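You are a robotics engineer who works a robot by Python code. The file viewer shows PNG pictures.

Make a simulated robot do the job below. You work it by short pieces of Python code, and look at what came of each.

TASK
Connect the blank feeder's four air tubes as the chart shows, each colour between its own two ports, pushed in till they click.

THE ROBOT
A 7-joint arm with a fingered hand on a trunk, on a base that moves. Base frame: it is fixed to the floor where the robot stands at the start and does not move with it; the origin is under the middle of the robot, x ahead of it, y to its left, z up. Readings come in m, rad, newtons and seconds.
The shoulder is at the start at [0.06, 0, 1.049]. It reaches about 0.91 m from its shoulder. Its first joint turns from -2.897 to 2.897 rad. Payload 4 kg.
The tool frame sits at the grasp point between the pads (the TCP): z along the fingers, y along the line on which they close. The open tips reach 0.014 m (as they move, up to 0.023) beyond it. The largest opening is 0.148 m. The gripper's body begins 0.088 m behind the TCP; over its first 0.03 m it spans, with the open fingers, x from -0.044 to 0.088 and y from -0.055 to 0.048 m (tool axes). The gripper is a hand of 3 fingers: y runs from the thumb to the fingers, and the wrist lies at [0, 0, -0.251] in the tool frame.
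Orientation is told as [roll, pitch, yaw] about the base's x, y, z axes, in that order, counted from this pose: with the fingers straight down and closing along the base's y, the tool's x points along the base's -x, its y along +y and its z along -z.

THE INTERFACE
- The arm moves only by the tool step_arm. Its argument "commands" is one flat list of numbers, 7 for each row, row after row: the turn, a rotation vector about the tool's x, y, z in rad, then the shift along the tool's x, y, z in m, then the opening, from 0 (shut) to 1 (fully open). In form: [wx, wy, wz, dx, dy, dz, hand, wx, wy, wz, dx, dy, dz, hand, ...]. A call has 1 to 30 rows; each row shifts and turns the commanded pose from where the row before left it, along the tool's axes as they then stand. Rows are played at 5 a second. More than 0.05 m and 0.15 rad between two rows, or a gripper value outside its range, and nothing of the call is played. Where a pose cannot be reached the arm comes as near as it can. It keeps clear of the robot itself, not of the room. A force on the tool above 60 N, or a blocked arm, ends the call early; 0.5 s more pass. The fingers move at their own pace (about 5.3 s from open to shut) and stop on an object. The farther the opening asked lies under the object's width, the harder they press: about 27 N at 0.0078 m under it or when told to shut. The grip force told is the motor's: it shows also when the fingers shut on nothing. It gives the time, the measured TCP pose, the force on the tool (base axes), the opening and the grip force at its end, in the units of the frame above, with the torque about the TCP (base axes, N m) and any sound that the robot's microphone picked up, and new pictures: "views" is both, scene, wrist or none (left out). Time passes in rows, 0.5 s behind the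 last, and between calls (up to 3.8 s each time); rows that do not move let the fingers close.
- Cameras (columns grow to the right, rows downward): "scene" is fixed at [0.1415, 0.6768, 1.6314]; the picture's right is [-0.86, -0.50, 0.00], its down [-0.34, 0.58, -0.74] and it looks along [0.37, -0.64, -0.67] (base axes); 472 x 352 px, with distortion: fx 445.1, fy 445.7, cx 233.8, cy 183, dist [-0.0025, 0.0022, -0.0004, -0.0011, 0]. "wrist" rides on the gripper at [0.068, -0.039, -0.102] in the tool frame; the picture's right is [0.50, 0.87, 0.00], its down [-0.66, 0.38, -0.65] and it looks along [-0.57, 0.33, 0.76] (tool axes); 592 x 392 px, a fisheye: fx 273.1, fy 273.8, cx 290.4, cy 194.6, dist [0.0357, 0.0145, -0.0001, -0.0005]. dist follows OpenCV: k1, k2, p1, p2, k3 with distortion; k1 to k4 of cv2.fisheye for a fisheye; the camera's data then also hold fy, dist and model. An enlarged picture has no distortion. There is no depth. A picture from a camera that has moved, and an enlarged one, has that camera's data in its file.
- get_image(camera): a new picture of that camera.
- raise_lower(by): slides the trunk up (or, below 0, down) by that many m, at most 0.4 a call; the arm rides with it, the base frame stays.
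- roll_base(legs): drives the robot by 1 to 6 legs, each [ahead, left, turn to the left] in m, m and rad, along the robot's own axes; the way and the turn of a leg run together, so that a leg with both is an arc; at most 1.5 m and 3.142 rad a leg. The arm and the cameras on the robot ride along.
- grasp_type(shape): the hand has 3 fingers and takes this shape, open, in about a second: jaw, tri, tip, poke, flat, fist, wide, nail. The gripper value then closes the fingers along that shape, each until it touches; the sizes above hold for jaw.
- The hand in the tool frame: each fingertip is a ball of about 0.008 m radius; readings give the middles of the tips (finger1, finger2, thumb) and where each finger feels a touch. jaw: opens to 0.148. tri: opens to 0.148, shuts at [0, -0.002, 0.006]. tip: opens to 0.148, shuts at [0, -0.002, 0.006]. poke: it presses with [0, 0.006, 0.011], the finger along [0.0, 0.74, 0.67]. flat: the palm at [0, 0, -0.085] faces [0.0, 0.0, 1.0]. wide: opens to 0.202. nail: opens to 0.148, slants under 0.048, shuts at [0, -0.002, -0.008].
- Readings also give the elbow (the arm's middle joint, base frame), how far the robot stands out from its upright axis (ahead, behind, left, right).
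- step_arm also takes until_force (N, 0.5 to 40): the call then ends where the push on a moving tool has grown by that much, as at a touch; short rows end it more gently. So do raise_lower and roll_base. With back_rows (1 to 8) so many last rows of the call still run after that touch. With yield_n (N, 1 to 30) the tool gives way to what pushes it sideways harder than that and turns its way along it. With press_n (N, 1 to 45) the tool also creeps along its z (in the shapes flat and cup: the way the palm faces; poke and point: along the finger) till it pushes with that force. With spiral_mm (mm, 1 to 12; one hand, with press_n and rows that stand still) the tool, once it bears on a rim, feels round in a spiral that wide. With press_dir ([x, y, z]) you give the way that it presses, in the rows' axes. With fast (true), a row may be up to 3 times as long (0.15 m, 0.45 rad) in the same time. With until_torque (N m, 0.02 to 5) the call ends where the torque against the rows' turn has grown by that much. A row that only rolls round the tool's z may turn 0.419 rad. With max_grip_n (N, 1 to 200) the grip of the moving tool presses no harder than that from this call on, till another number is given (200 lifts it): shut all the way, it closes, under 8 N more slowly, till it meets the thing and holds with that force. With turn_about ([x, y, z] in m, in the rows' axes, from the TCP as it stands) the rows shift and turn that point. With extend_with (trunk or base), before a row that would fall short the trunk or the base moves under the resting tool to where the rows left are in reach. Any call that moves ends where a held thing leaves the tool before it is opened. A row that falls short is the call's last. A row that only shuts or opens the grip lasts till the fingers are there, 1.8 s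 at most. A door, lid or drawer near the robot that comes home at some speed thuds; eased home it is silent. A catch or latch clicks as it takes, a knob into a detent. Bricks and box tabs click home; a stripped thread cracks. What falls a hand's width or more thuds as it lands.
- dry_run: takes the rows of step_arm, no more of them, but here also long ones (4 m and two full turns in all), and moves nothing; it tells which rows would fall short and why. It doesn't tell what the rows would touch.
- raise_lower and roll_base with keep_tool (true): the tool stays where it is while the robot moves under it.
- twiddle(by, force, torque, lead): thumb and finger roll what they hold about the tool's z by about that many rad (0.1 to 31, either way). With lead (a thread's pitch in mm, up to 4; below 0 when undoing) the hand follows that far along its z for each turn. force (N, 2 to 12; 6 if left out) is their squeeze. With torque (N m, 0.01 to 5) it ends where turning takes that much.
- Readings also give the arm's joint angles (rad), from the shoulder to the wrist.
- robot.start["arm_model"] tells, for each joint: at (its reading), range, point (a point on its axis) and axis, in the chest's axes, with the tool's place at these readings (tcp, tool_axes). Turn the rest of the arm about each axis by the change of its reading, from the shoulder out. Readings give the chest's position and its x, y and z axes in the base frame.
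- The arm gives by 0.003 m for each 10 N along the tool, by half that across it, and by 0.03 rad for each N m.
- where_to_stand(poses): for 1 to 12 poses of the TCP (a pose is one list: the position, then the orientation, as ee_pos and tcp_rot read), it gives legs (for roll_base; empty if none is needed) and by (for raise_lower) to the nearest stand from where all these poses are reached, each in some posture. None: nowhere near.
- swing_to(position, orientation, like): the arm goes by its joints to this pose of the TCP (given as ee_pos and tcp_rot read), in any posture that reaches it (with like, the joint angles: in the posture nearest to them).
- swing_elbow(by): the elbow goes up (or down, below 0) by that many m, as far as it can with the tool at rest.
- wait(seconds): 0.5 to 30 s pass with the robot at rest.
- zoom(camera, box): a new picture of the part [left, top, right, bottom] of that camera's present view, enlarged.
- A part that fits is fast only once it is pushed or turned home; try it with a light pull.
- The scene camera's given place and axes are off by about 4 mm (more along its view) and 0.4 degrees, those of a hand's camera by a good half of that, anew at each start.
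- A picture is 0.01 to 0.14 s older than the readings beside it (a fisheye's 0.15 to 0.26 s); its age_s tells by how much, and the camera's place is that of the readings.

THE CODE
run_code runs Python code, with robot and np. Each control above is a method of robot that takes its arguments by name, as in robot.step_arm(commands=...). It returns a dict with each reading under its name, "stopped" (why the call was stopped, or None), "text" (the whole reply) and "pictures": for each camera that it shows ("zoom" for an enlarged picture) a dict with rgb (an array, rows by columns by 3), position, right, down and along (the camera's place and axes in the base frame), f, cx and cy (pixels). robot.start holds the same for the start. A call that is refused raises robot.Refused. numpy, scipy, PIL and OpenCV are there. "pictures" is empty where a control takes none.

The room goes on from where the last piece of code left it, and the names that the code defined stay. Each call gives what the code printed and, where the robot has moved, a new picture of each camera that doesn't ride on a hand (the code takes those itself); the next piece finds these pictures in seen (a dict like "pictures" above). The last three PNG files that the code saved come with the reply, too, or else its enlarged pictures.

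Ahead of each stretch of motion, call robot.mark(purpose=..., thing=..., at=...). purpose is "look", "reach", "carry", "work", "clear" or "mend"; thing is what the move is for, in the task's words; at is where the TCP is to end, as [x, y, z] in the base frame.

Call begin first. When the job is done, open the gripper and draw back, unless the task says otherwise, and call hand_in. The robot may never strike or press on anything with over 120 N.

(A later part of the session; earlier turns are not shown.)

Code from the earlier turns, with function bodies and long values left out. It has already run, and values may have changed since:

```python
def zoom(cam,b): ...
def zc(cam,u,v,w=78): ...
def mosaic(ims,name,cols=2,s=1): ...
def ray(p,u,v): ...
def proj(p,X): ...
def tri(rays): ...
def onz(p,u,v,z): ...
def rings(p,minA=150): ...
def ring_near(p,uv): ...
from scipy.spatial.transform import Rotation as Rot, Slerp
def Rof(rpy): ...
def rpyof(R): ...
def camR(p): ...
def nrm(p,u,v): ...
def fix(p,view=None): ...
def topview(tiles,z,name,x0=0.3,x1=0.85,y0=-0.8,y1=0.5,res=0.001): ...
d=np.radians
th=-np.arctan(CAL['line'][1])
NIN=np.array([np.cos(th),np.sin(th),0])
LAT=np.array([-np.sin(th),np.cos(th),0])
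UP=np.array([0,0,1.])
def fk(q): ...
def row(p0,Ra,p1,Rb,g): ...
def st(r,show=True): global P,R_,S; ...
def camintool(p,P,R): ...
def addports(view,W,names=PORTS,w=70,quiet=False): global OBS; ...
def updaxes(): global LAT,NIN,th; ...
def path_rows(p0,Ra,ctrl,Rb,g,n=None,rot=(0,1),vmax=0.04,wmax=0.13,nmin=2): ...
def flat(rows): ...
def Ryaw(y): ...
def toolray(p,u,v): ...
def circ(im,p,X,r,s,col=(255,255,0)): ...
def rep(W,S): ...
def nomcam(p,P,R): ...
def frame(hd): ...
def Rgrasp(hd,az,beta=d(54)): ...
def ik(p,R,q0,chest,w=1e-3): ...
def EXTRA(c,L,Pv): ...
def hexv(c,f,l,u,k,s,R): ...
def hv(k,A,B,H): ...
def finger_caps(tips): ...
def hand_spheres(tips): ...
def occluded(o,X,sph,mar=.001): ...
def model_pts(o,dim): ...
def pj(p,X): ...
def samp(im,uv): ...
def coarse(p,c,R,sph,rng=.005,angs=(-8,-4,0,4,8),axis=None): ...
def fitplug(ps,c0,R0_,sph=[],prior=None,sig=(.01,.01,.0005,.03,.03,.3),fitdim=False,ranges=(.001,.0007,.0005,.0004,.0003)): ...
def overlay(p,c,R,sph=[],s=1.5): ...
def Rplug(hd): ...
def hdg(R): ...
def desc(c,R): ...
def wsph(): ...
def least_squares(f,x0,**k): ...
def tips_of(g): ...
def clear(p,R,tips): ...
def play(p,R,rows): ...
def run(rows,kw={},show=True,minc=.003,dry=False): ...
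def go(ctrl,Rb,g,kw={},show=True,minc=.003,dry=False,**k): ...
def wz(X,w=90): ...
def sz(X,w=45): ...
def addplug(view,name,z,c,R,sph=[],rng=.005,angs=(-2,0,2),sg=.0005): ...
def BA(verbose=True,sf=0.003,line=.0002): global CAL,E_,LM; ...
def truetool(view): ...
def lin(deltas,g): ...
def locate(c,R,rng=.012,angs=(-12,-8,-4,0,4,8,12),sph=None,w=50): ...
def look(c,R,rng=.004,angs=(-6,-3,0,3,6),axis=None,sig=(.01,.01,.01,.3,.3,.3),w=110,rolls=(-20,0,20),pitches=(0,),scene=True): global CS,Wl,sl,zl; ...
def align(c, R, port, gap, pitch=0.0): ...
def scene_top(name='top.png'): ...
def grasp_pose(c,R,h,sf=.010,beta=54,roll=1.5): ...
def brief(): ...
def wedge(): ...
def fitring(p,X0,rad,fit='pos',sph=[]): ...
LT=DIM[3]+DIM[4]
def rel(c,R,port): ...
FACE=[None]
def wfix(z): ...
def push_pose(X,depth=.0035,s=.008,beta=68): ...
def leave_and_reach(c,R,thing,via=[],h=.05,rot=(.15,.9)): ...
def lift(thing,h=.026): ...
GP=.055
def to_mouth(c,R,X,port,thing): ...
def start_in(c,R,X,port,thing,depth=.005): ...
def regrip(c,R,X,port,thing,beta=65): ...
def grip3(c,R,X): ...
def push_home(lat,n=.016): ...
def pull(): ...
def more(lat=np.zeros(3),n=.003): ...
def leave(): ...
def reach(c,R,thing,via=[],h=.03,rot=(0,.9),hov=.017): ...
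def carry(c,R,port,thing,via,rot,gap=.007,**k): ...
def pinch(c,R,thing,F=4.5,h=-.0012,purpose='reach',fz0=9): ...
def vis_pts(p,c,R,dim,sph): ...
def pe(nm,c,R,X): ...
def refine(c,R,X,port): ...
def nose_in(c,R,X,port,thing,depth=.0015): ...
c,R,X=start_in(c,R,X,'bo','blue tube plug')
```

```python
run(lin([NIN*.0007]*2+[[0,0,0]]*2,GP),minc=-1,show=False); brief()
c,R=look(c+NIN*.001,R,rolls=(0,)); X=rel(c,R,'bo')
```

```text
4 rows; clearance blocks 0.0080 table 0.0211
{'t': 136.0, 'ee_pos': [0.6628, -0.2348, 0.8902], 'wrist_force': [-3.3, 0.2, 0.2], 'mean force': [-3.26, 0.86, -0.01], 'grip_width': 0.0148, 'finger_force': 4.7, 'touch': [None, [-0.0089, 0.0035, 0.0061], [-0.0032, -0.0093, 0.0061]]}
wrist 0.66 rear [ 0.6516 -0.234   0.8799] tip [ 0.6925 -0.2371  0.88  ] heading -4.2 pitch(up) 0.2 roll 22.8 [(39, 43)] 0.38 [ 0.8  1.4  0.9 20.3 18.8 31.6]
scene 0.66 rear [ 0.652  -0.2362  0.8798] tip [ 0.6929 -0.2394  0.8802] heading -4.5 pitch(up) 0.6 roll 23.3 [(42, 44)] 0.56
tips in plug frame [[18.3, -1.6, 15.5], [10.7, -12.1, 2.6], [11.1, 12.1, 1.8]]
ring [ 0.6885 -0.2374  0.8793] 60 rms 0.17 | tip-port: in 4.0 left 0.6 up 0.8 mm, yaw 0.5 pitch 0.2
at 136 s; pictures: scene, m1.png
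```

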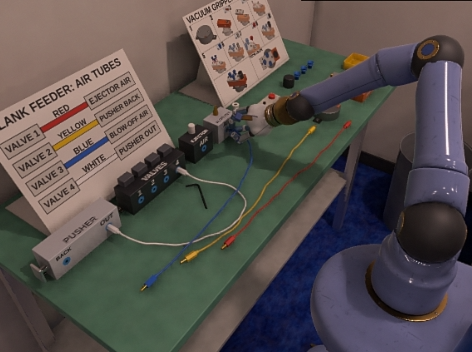

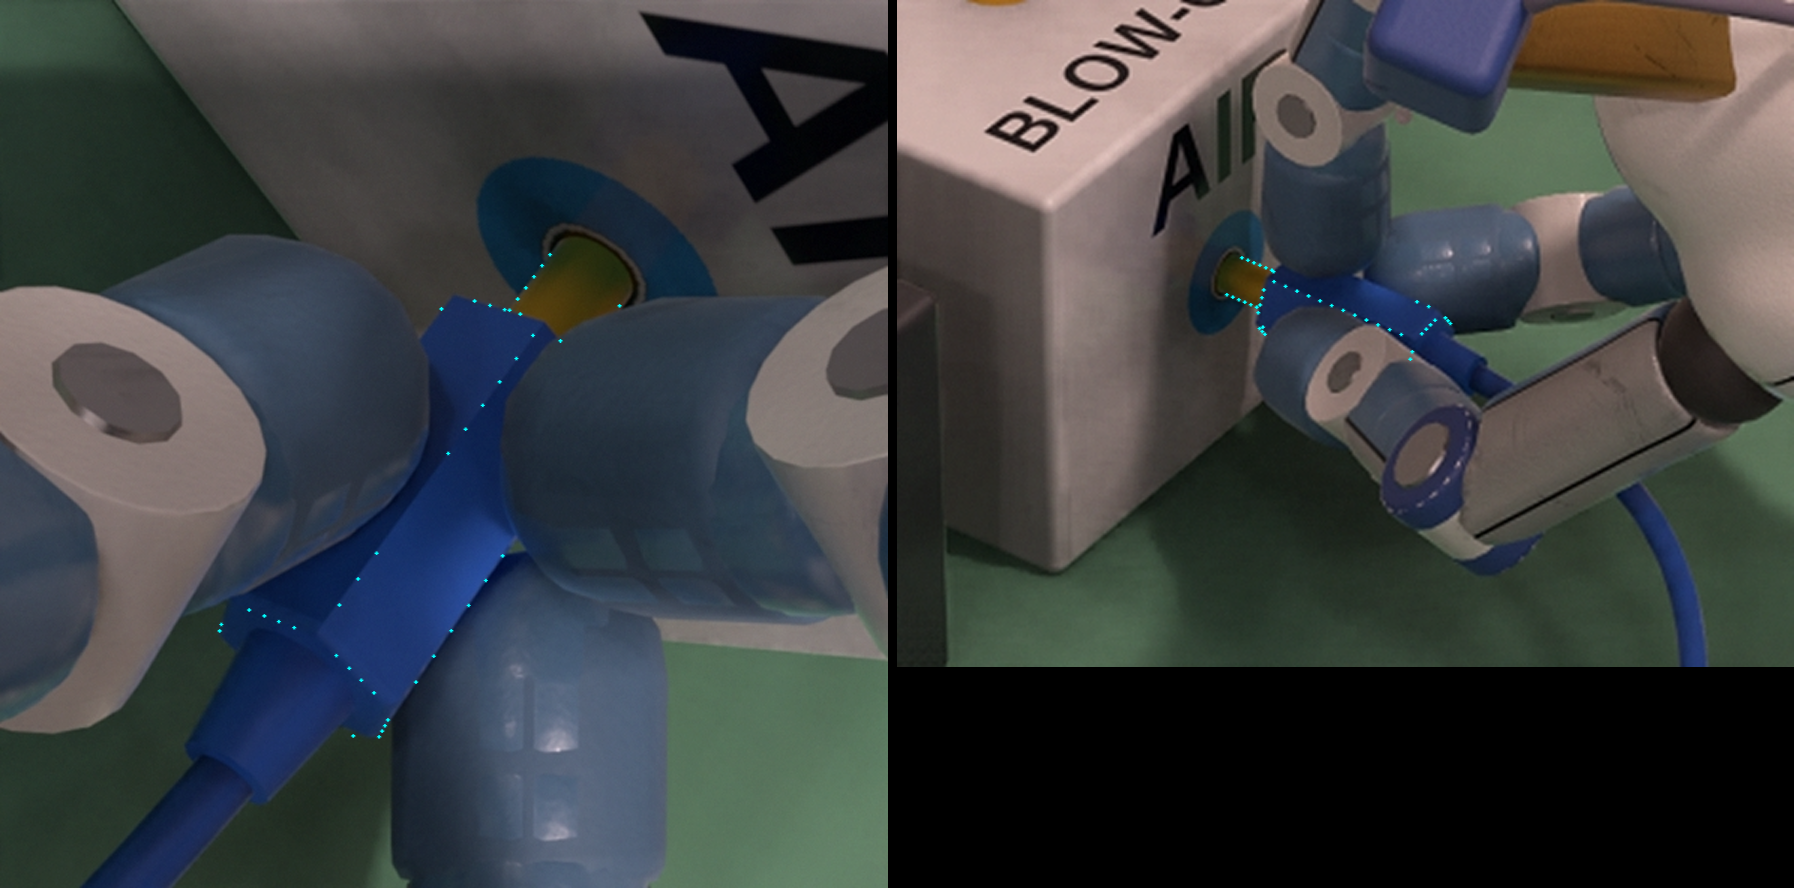

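```python
c,R,X=regrip(c,R,X,'bo','blue tube plug'); print(S['joint angles'])
```

```text
6 rows; clearance blocks -0.0003 table 0.0072
Traceback (most recent call last):
  File "code77", line 1, in <module>
    c,R,X=regrip(c,R,X,'bo','blue tube plug'); print(S['joint angles'])
          ~~~~~~^^^^^^^^^^^^^^^^^^^^^^^^^^^^^
  File "code59", line 5, in regrip
    run(lin([[0,0,0],-NIN*.0005],.16)+path_rows(P,R_,[tg],Rg,.16,n=4),show=False,minc=0); brief()
    ~~~^^^^^^^^^^^^^^^^^^^^^^^^^^^^^^^^^^^^^^^^^^^^^^^^^^^^^^^^^^^^^^^^^^^^^^^^^^^^^^^^^
  File "code20", line 19, in run
    if not t.startswith('every row') or cs[:,0].min()<minc: raise RuntimeError(t+str(cs))
                                                            ^^^^^^^^^^^^^^^^^^^^^^^^^^^^^
RuntimeError: every row is in reach
fingertips at the last pose, as now bent (base frame): [[0.66, -0.235, 0.889], [0.655, -0.247, 0.875], [0.656, -0.222, 0.874]][[-0.0003  0.0173]
 [ 0.0002  0.0173]
 [ 0.0019  0.0161]
 [ 0.0063  0.0128]
 [ 0.0107  0.0088]
 [ 0.0125  0.0072]]
at 136 s; pictures: scene
```

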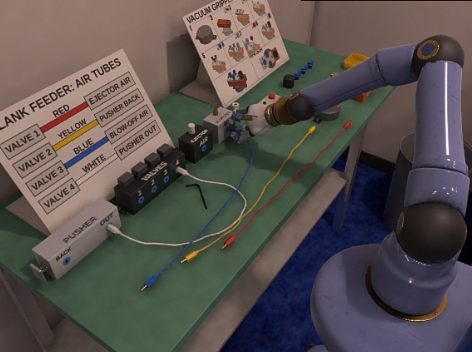

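```python
def regrip(c,R,X,port,thing,beta=65):
    tg,Rg=push_pose(X,beta=beta,s=.0075)
    robot.mark(purpose='work',thing=thing,at=tg.tolist())
    run(lin([-NIN*.0004,-NIN*.0006],.16)+path_rows(P-NIN*.001,R_,[tg],Rg,.16,n=4),show=False,minc=-.001); brief()
    c,R=look(c,R,rolls=(0,)); return c,R,rel(c,R,port)
c,R,X=regrip(c,R,X,'bo','blue tube plug'); print(S['joint angles'])
```

```text
6 rows; clearance blocks 0.0001 table 0.0072
{'t': 138.4, 'ee_pos': [0.6549, -0.2346, 0.8824], 'wrist_force': [-0.3, 0.7, -0.2], 'grip_width': 0.025, 'finger_force': 0.0}
wrist 0.73 rear [ 0.652  -0.2322  0.8767] tip [ 0.6926 -0.2368  0.8807] heading -6.5 pitch(up) 5.5 roll 22.6 [(77, 79)] 0.38 [ 0.7  0.7  0.4 14.7  8.9 12.9]
scene 0.66 rear [ 0.6523 -0.2349  0.8767] tip [ 0.6929 -0.2396  0.8801] heading -6.7 pitch(up) 4.6 roll 22.8 [(76, 84)] 0.43
tips in plug frame [[16.8, -1.5, 20.6], [5.0, -19.0, -5.9], [3.1, 15.3, -5.6]]
ring [ 0.6884 -0.2368  0.8799] 55 rms 0.20 | tip-port: in 4.1 left 0.3 up 0.7 mm, yaw -1.7 pitch 5.5
[1.55, 1.292, 1.185, 1.967, 0.178, -0.37, -0.394]
at 138 s; pictures: scene, m1.png
```

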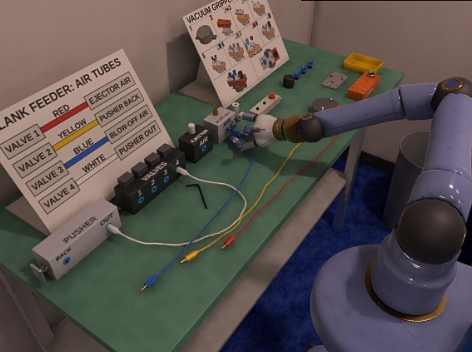

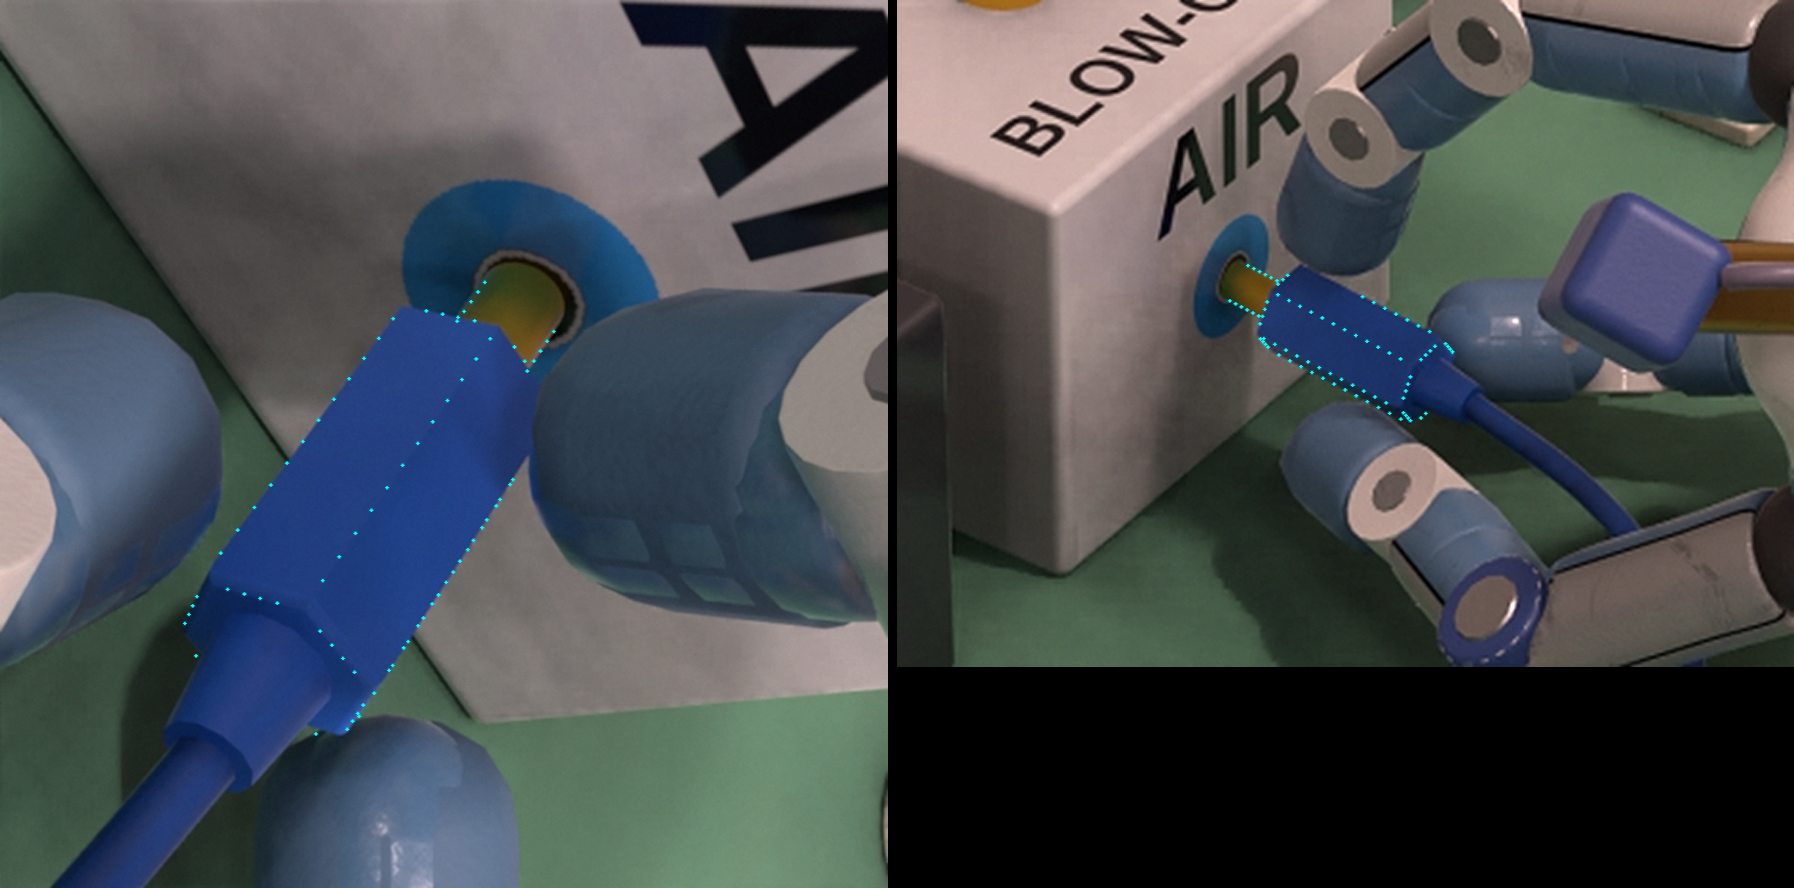

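```python
lat=grip3(c,R,X); print(lat)
ok=push_home(lat,n=.018); print(ok)
FACE[0]=.027
c,R=look(X-NIN*.028,Rplug(th)@Rot.from_rotvec([d(22),0,0]).as_matrix(),rolls=(0,)); X2=rel(c,R,'bo')
```

```text
centre by [0.0002 0.0033 0.0001]
5 rows; clearance blocks 0.0111 table 0.0084
{'t': 140.3, 'ee_pos': [0.655, -0.2314, 0.8835], 'wrist_force': [1.2, -0.3, 2.8], 'mean force': [1.2, -0.65, 2.48], 'grip_width': 0.0133, 'finger_force': 17.8, 'touch': [[0.0073, 0.0047, 0.0114], [-0.0083, 0.0047, 0.0045], [-0.0021, -0.0074, 0.0036]]}
[-0.0001 -0.0008  0.0017]
12 rows; clearance blocks -0.0020 table 0.0123
{'t': 143.0, 'ee_pos': [0.6665, -0.2334, 0.8861], 'wrist_force': [-11.7, 0.2, 3.0], 'grip_width': 0.0137, 'finger_force': 17.8, 'touch': [[0.0052, 0.0036, 0.0098], [-0.0088, 0.0036, 0.0052], [-0.0019, -0.0079, 0.0046]], 'heard': 'snap'}
went 0.011625532874517962
True
wrist 0.79 rear [ 0.6608 -0.233   0.8811] tip [ 0.7013 -0.2388  0.8802] heading -8.1 pitch(up) -1.1 roll 26.1 [(28, 30)] 0.17 [ 2.   2.1  1.2 29.4 11.  35.2]
scene 0.53 rear [ 0.6615 -0.2341  0.8809] tip [ 0.702  -0.2408  0.8797] heading -9.4 pitch(up) -1.7 roll 26.9 [(35, 35)] 0.3
tips in plug frame [[13.3, 0.7, 11.8], [7.3, -11.2, -5.2], [6.7, 11.9, -3.0]]
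ring [ 0.689  -0.2379  0.8822] 2 rms 0.00 | tip-port: in 12.4 left 0.2 up -1.9 mm, yaw -3.4 pitch -1.1
at 143 s; pictures: scene, m1.png
```

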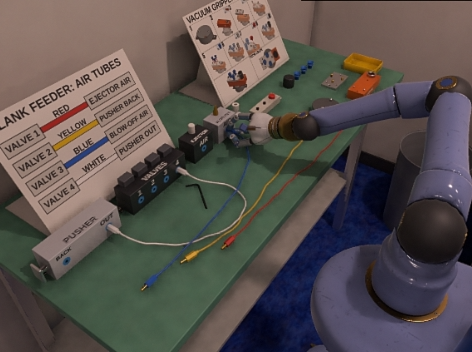

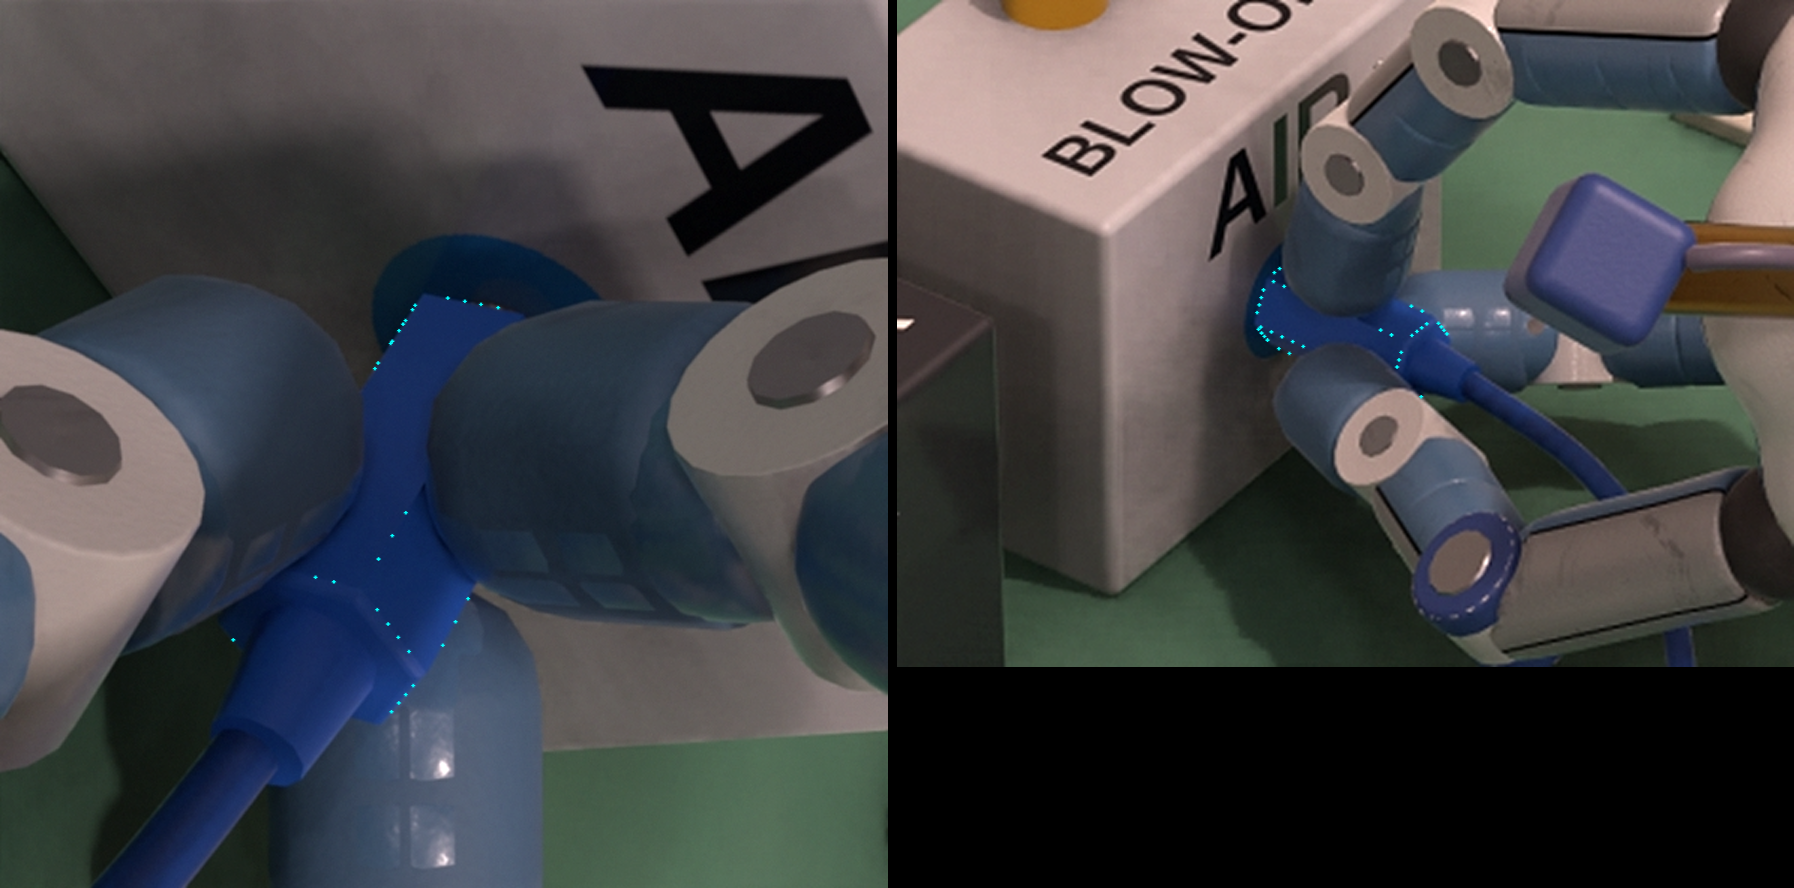

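```python
pull()
FACE[0]=None
scene_top()
cb,Rb=locate(np.array([.565,.272,CAL['zc']]),Rplug(d(87)),.025)
```

```text
5 rows; clearance blocks 0.0083 table 0.0138
{'t': 144.5, 'ee_pos': [0.6649, -0.2332, 0.8855], 'wrist_force': [1.8, -2.2, 2.3], 'mean force': [2.56, -2.31, 3.14], 'grip_width': 0.013, 'finger_force': 18.3, 'touch': [[0.0047, 0.0049, 0.0097], [-0.0087, 0.0031, 0.005], [-0.0026, -0.0081, 0.0042]]}
scene 0.68 rear [0.5622 0.2715 0.858 ] tip [0.566  0.3124 0.8581] heading 84.6 pitch(up) 0.0 roll -29.8 [(107, 108)] 0.45
at 144 s; pictures: scene, top.png, m2.png
```

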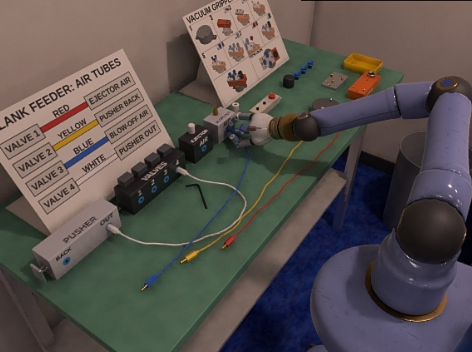

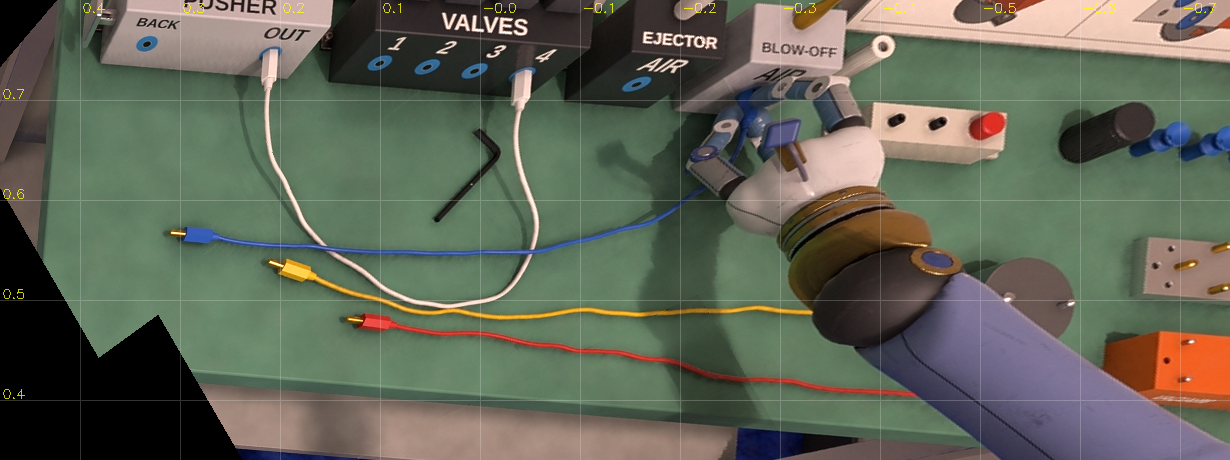

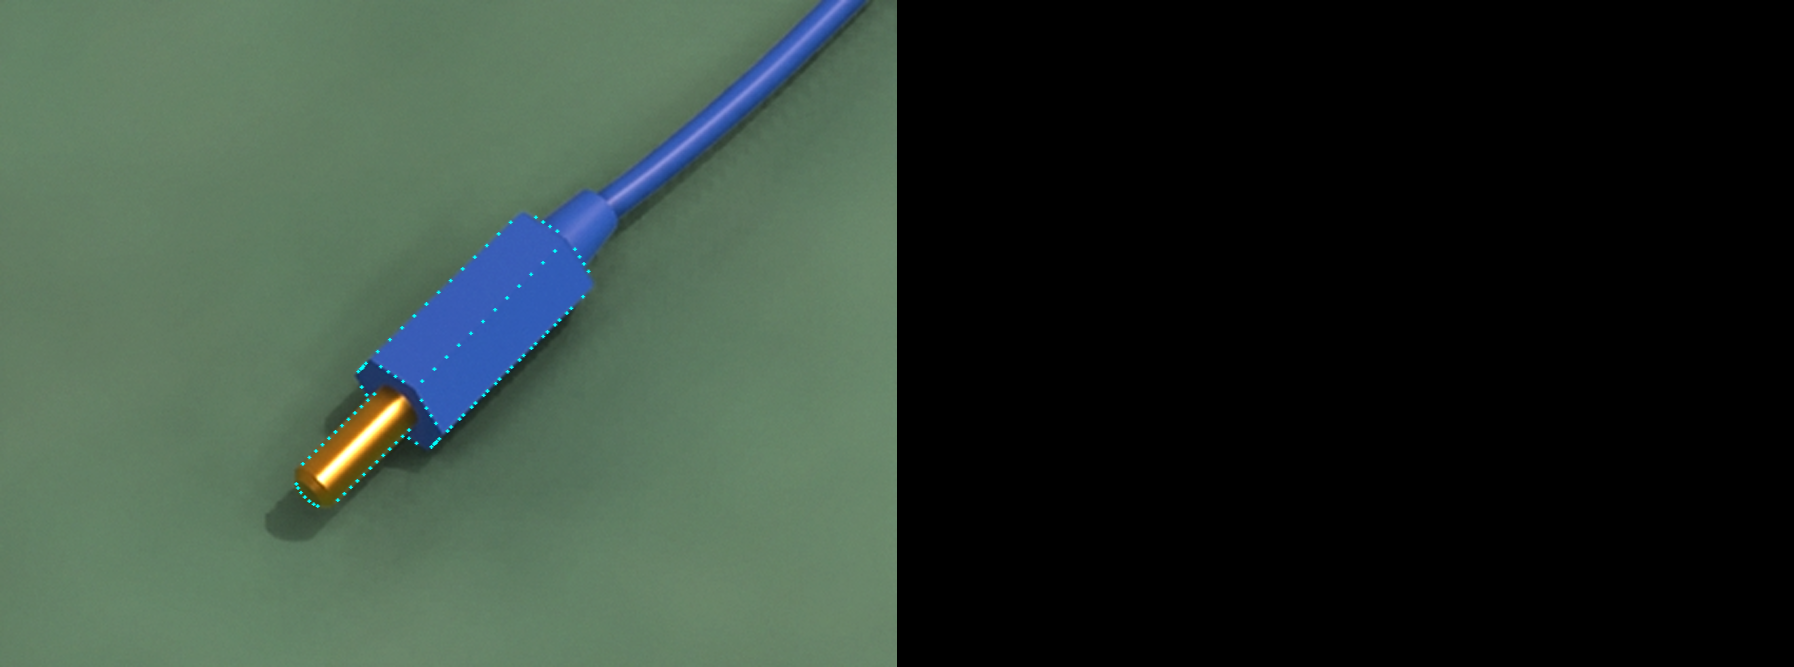

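```python
def pull(F=6.):
    f=np.array(S['wrist_force'])@NIN
    n=(F-f)/1750
    P0=P.copy()
    run(lin([-NIN*n/3]*3+[[0,0,0]]*2,0.),minc=-1,show=False); brief(); print('moved',(P-P0)@NIN)
    return np.array(S['mean force'])@NIN
f=pull(); print(f)
if f>4.3:
    leave()
    tg,Rg=grasp_pose(cb,Rb,.017)
    go([np.array([.63,-.15,.96]),np.array([.61,.05,.97]),np.array([.57,.22,.94]),tg+UP*.04,tg],Rg,.16,rot=(0,.9),dry=True)
```

```text
5 rows; clearance blocks 0.0065 table 0.0133
{'t': 146.0, 'ee_pos': [0.6652, -0.2325, 0.8851], 'wrist_force': [8.3, -2.8, 3.4], 'mean force': [7.07, -2.2, 2.96], 'grip_width': 0.012, 'finger_force': 18.0, 'touch': [[0.0054, 0.0047, 0.0095], [-0.0081, 0.0042, 0.0053], [-0.0022, -0.0087, 0.005]]}
moved 0.00024140990054256597
7.226991838510534
6 rows; clearance blocks 0.0005 table 0.0104
{'t': 149.2, 'ee_pos': [0.6503, -0.2301, 0.9139], 'wrist_force': [0.2, 0.2, 0.1], 'grip_width': 0.0267, 'finger_force': 0.0}
25 rows; clearance blocks 0.0221 table 0.0121
every row is in reach
fingertips at the last pose, as now bent (base frame): [[0.564, 0.298, 0.901], [0.58, 0.278, 0.875], [0.544, 0.281, 0.875]]
at 149 s; pictures: scene
```

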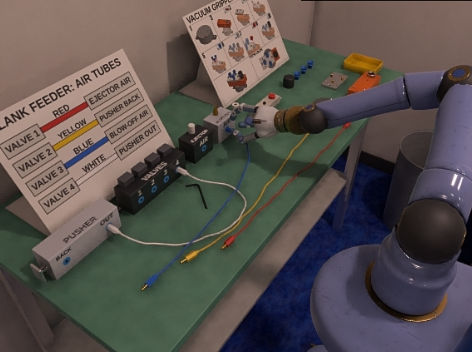

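```python
reach(cb,Rb,'blue tube plug',via=[np.array([.63,-.15,.96]),np.array([.61,.05,.97]),np.array([.57,.22,.94])])
c,R=look(cb,Rb,rng=.008,sig=(.01,.01,.003,.3,.02,.3),w=120)
```

```text
25 rows; clearance blocks 0.0221 table 0.0121
{'t': 154.5, 'ee_pos': [0.5628, 0.2796, 0.8884], 'wrist_force': [-0.4, -0.3, -0.6], 'grip_width': 0.0239, 'finger_force': 0.0}
[0.735, 1.107, 1.124, 1.876, 0.019, 0.483, -0.457]
wrist 0.93 rear [0.5614 0.2698 0.8546] tip [0.5656 0.3106 0.8544] heading 84.1 pitch(up) -0.4 roll -29.0 [(56, 57)] 0.41 [ 0.7  0.1  1.5 14.9 15.3  3.2]
scene 0.82 rear [0.5633 0.27   0.8561] tip [0.5671 0.3108 0.8561] heading 84.6 pitch(up) -0.0 roll -29.2 [(89, 93)] 0.62
tips in plug frame [[26.3, -0.2, 46.0], [9.5, -16.9, 21.6], [8.3, 16.7, 22.9]]
at 155 s; pictures: scene, m1.png
```

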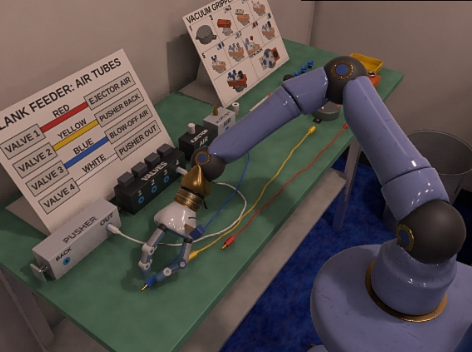

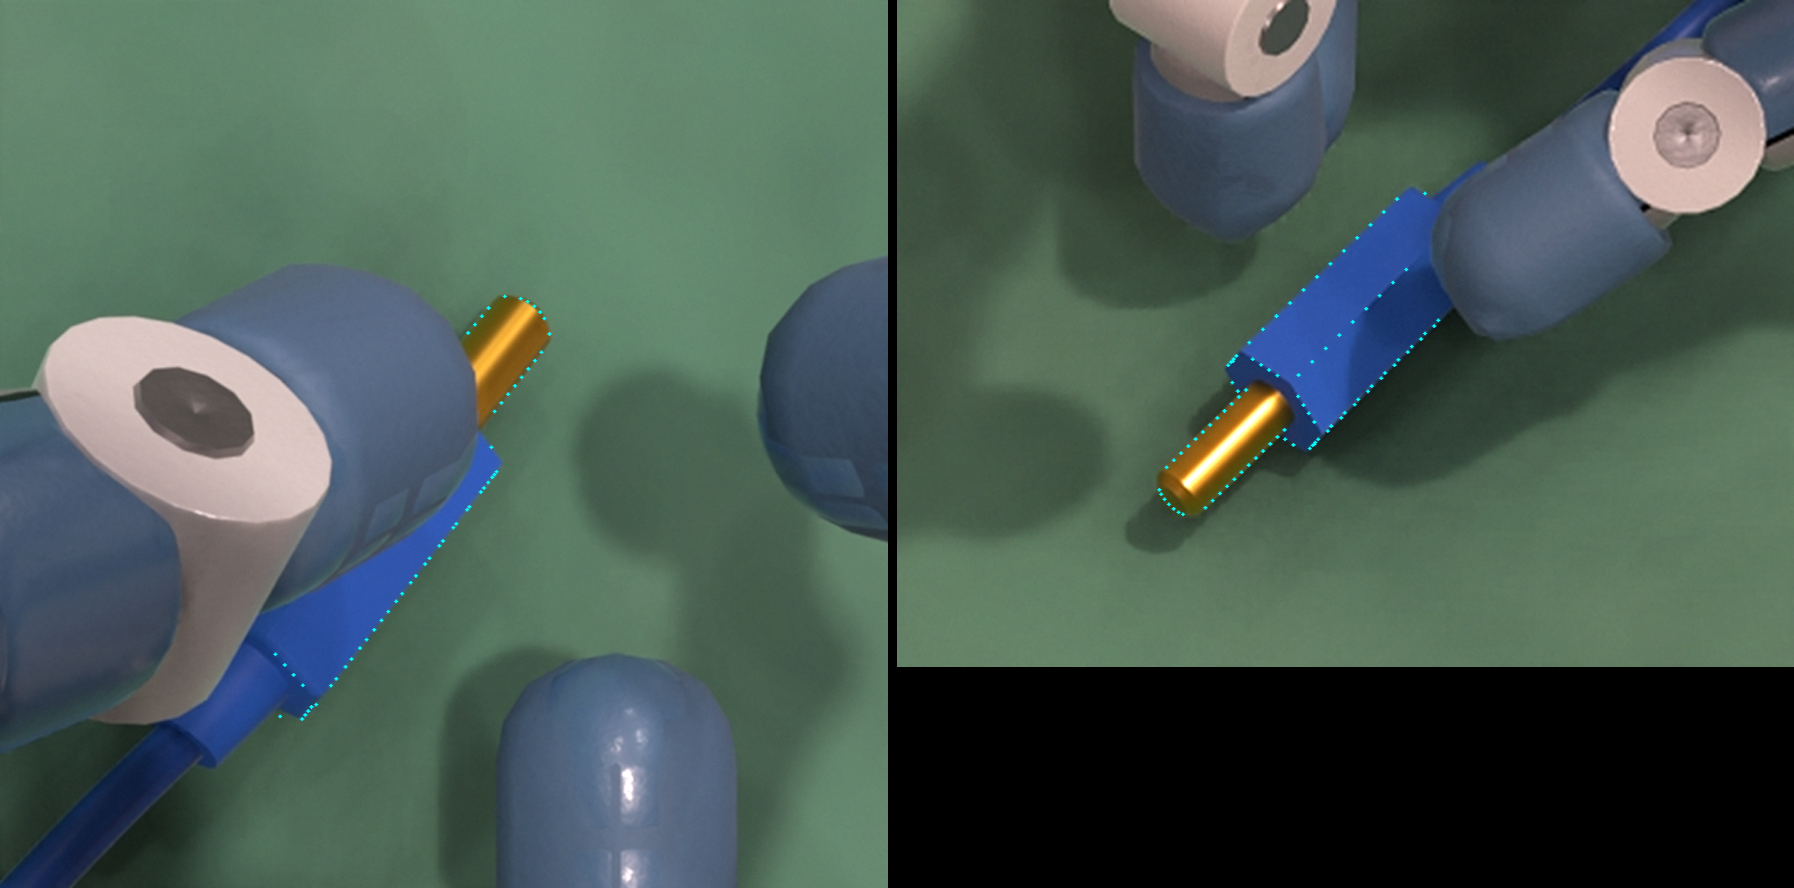

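```python
c[2]=.856
ct,Rt_=pinch(c,R,'blue tube plug')
lift('blue tube plug')
c,R=look(P+R_@ct,R_@Rt_)
```

```text
7 rows; clearance blocks 0.1120 table -0.0056
{'t': 156.0, 'ee_pos': [0.5612, 0.2804, 0.8672], 'wrist_force': [0.3, -0.1, 9.0], 'mean force': [-1.32, -0.26, 9.34], 'grip_width': 0.0202, 'finger_force': 1.0, 'touch': [None, [-0.019, 0.0069, 0.01], [-0.005, -0.015, 0.0133]]}
press more -0.00013599999999999994
6 rows; clearance blocks 0.1151 table -0.0030
{'t': 157.4, 'ee_pos': [0.5618, 0.2806, 0.8671], 'wrist_force': [-0.9, 0.9, 5.7], 'mean force': [-1.23, -0.27, 6.05], 'grip_width': 0.0184, 'finger_force': 4.6, 'touch': [None, [-0.0117, 0.0053, 0.0061], [-0.0037, -0.0129, 0.0103]]}
5 rows; clearance blocks 0.1147 table -0.0009
{'t': 158.9, 'ee_pos': [0.5637, 0.2813, 0.8904], 'wrist_force': [-0.4, -0.2, -0.3], 'grip_width': 0.0166, 'finger_force': 2.7, 'touch': [None, [-0.012, 0.0031, 0.0061], [-0.0039, -0.0086, 0.0052]]}
wedge half-angle 22.0
wrist 0.84 rear [0.5638 0.2731 0.8796] tip [0.5672 0.3139 0.88  ] heading 85.1 pitch(up) 0.5 roll -25.5 [(58, 62)] 0.44 [ 0.7  0.2  1.2 20.3 13.8  5.3]
scene 0.70 rear [0.5628 0.271  0.8802] tip [0.5663 0.3118 0.8806] heading 85.1 pitch(up) 0.5 roll -27.5 [(74, 81)] 0.55
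tips in plug frame [[18.2, -0.1, 18.4], [8.0, -13.1, 3.2], [8.7, 12.9, 3.1]]
at 159 s; pictures: scene, m1.png
```

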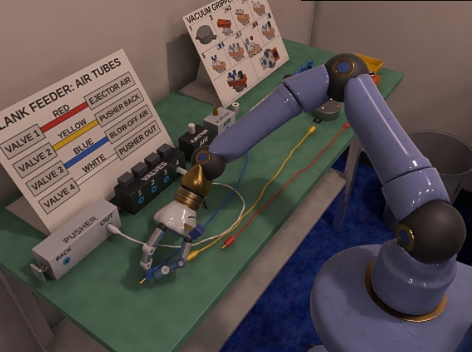

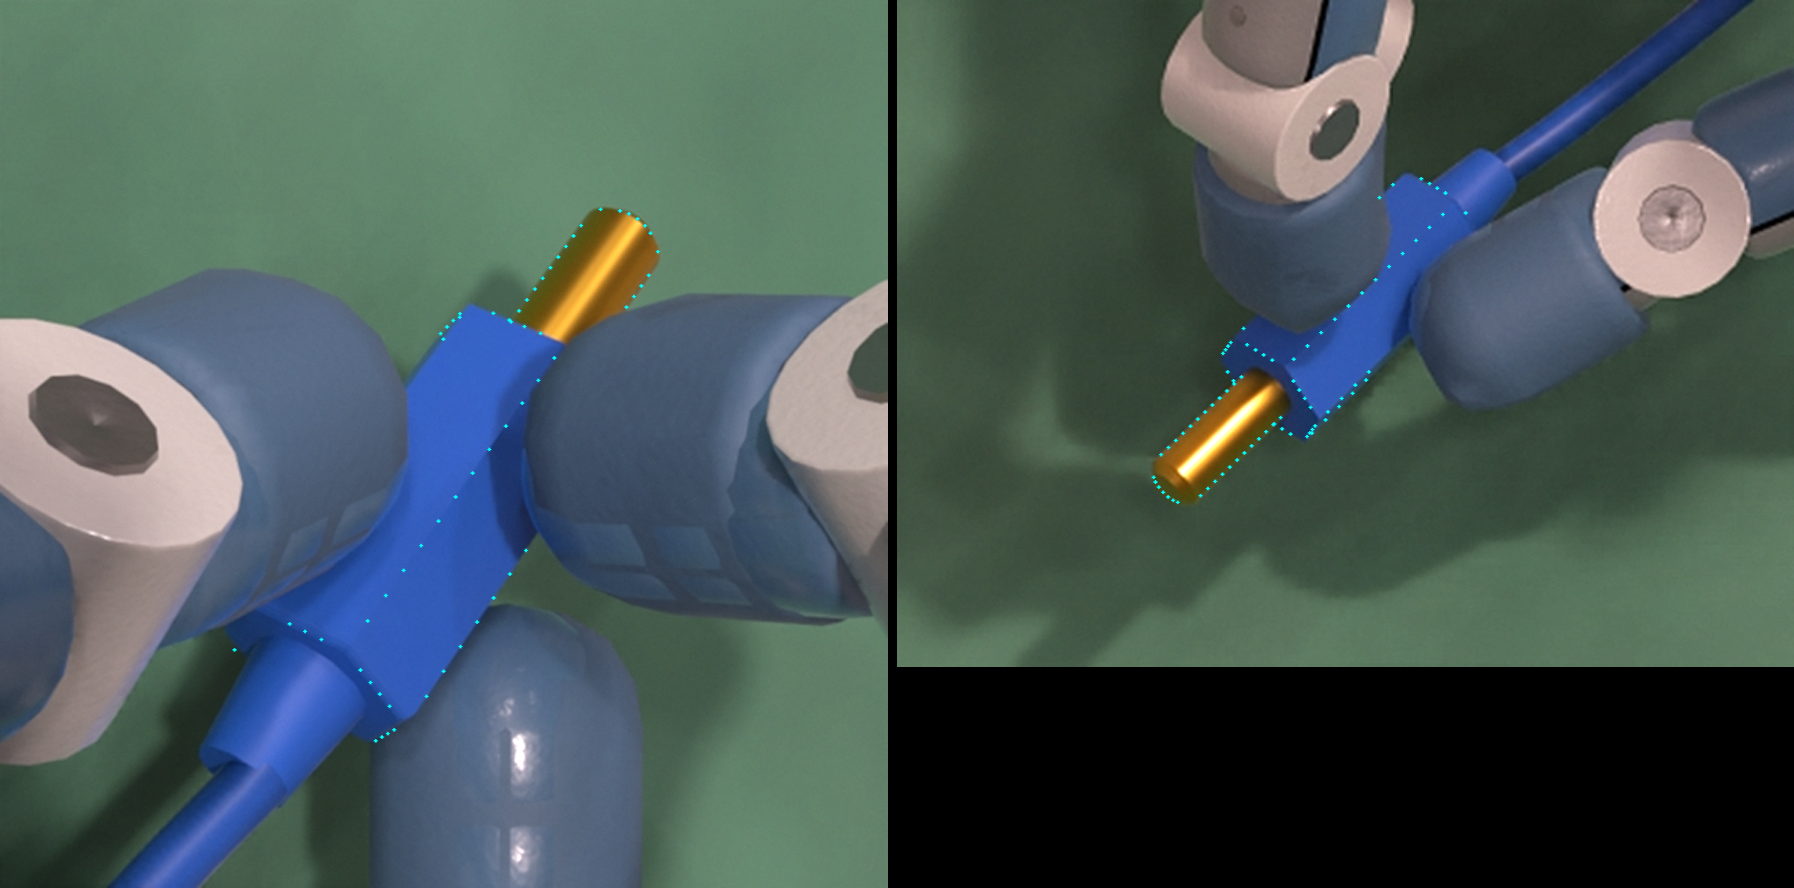

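```python
c,R,X=carry(c,R,'v3','blue tube plug',lambda tg:[np.array([.59,.22,.912]),np.array([.622,.12,.912]),tg-NIN*.04+LAT*.012+UP*.01],(0,.8),gap=.006,vmax=.018)
c,R=refine(c,R,X,'v3')
```

```text
28 rows; clearance blocks 0.0193 table 0.0212
{'t': 164.8, 'ee_pos': [0.6695, 0.0325, 0.8898], 'wrist_force': [0.9, 0.7, -0.5], 'grip_width': 0.0172, 'finger_force': 3.2, 'touch': [None, [-0.0105, 0.0028, 0.0063], [-0.0038, -0.009, 0.0051]]}
wedge half-angle 11.4
[0.836, 0.853, 1.018, 2.18, 0.651, -0.775, 0.023]
wrist 0.81 rear [0.6613 0.0326 0.8797] tip [0.7021 0.0293 0.88  ] heading -4.6 pitch(up) 0.3 roll -29.3 [(67, 70)] 0.38 [ 0.5  0.1  1.  14.2 12.1  4.1]
scene 0.66 rear [0.6627 0.03   0.8795] tip [0.7037 0.0278 0.881 ] heading -3.0 pitch(up) 2.1 roll -31.8 [(22, 24)] 0.46
tips in plug frame [[18.3, -0.3, 17.6], [7.8, -13.1, 1.9], [8.1, 14.1, 1.6]]
ring [0.7111 0.0292 0.8798] 107 rms 0.18 | tip-port: in -9.0 left -0.6 up 0.1 mm, yaw 0.1 pitch 0.3
  pinch-centred: in -9.6 left 0.1 up 1.3, yaw 0.1 pitch 0.3
  stereo [(66, 69), (29, 31)] rms 0.58: in -8.6 left -0.6 up 0.0, yaw 0.8 pitch 1.2
  USED: in -8.9 left -0.4 up 0.4, yaw 0.4 pitch 0.8
at 165 s; pictures: scene, w0.png, top.png, m1.png
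```

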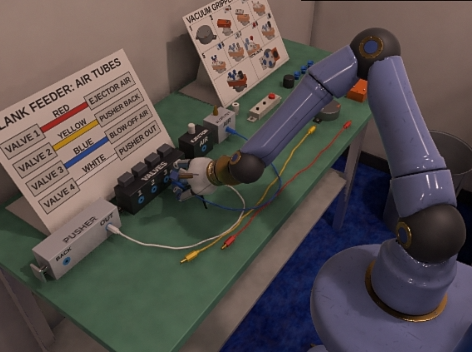

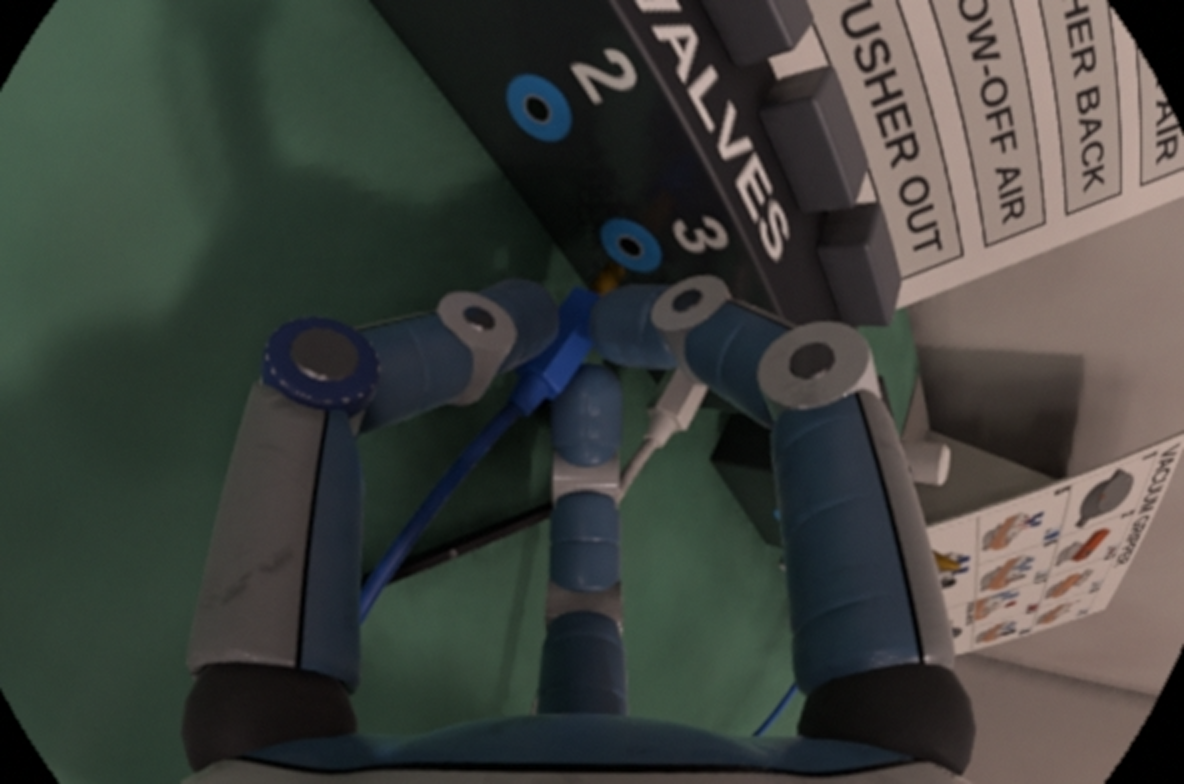

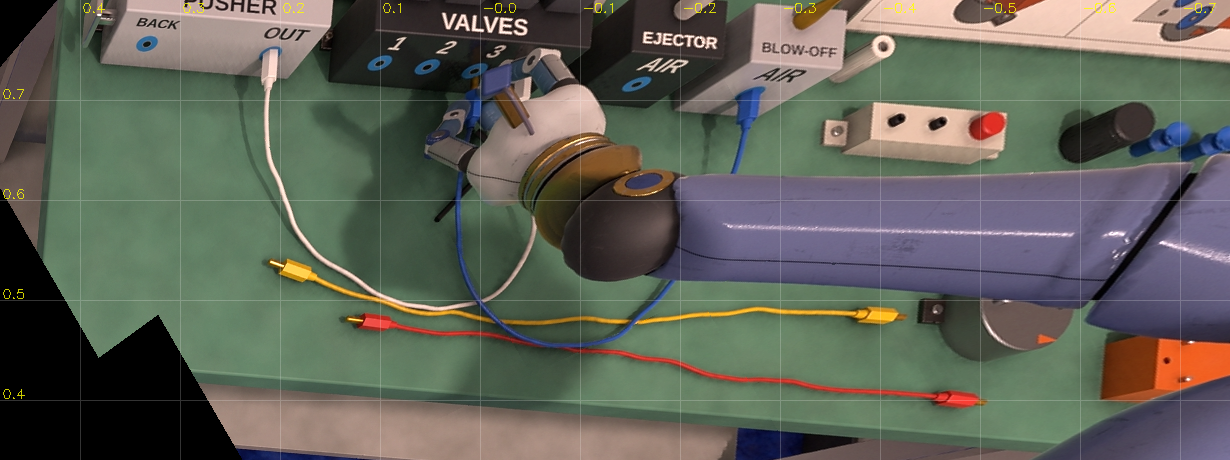

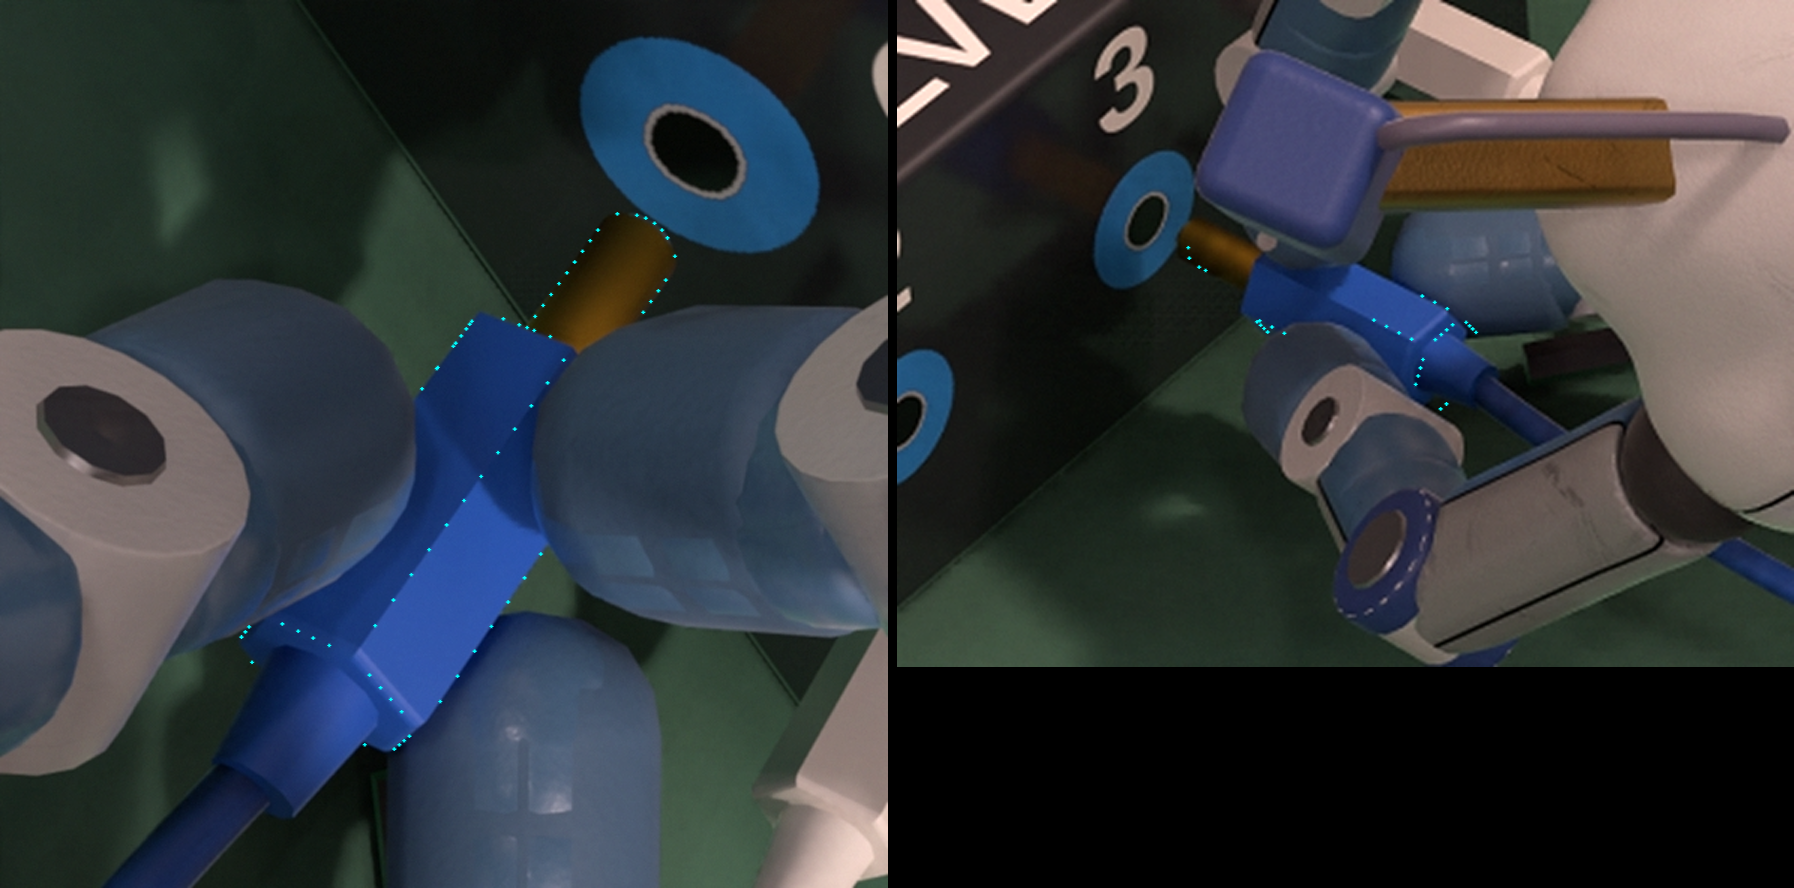

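```python
c,R,X=to_mouth(c,R,X,'v3','blue tube plug')
c,R=refine(c,R,X,'v3')
```

```text
3 rows; clearance blocks 0.0135 table 0.0199
{'t': 165.7, 'ee_pos': [0.678, 0.0322, 0.889], 'wrist_force': [0.4, -0.1, 0.8], 'grip_width': 0.0173, 'finger_force': 2.9, 'touch': [None, [-0.0117, 0.004, 0.0062], [-0.0027, -0.0091, 0.0046]]}
wrist 0.81 rear [0.6696 0.0323 0.8785] tip [0.7104 0.0287 0.8785] heading -5.1 pitch(up) -0.0 roll -27.2 [(65, 66)] 0.36 [ 0.6  0.1  1.  17.1 12.   4.3]
scene 0.77 rear [0.6697 0.03   0.8787] tip [0.7104 0.0257 0.8777] heading -6.1 pitch(up) -1.4 roll -26.4 [(27, 31)] 0.5
tips in plug frame [[18.6, -0.2, 18.0], [8.9, -13.6, 1.6], [8.2, 14.2, 2.1]]
ring [0.7114 0.0297 0.8792] 79 rms 0.19 | tip-port: in -0.9 left -1.1 up -0.8 mm, yaw -0.4 pitch -0.0
  pinch-centred: in -1.6 left -0.3 up 0.5, yaw -0.4 pitch -0.0
  stereo [(60, 62), (28, 35)] rms 0.70: in 0.4 left -2.0 up -2.3, yaw 0.2 pitch 1.2
  USED: in -1.4 left -0.6 up 0.0, yaw -0.4 pitch -0.0
at 166 s; pictures: scene, m1.png
```

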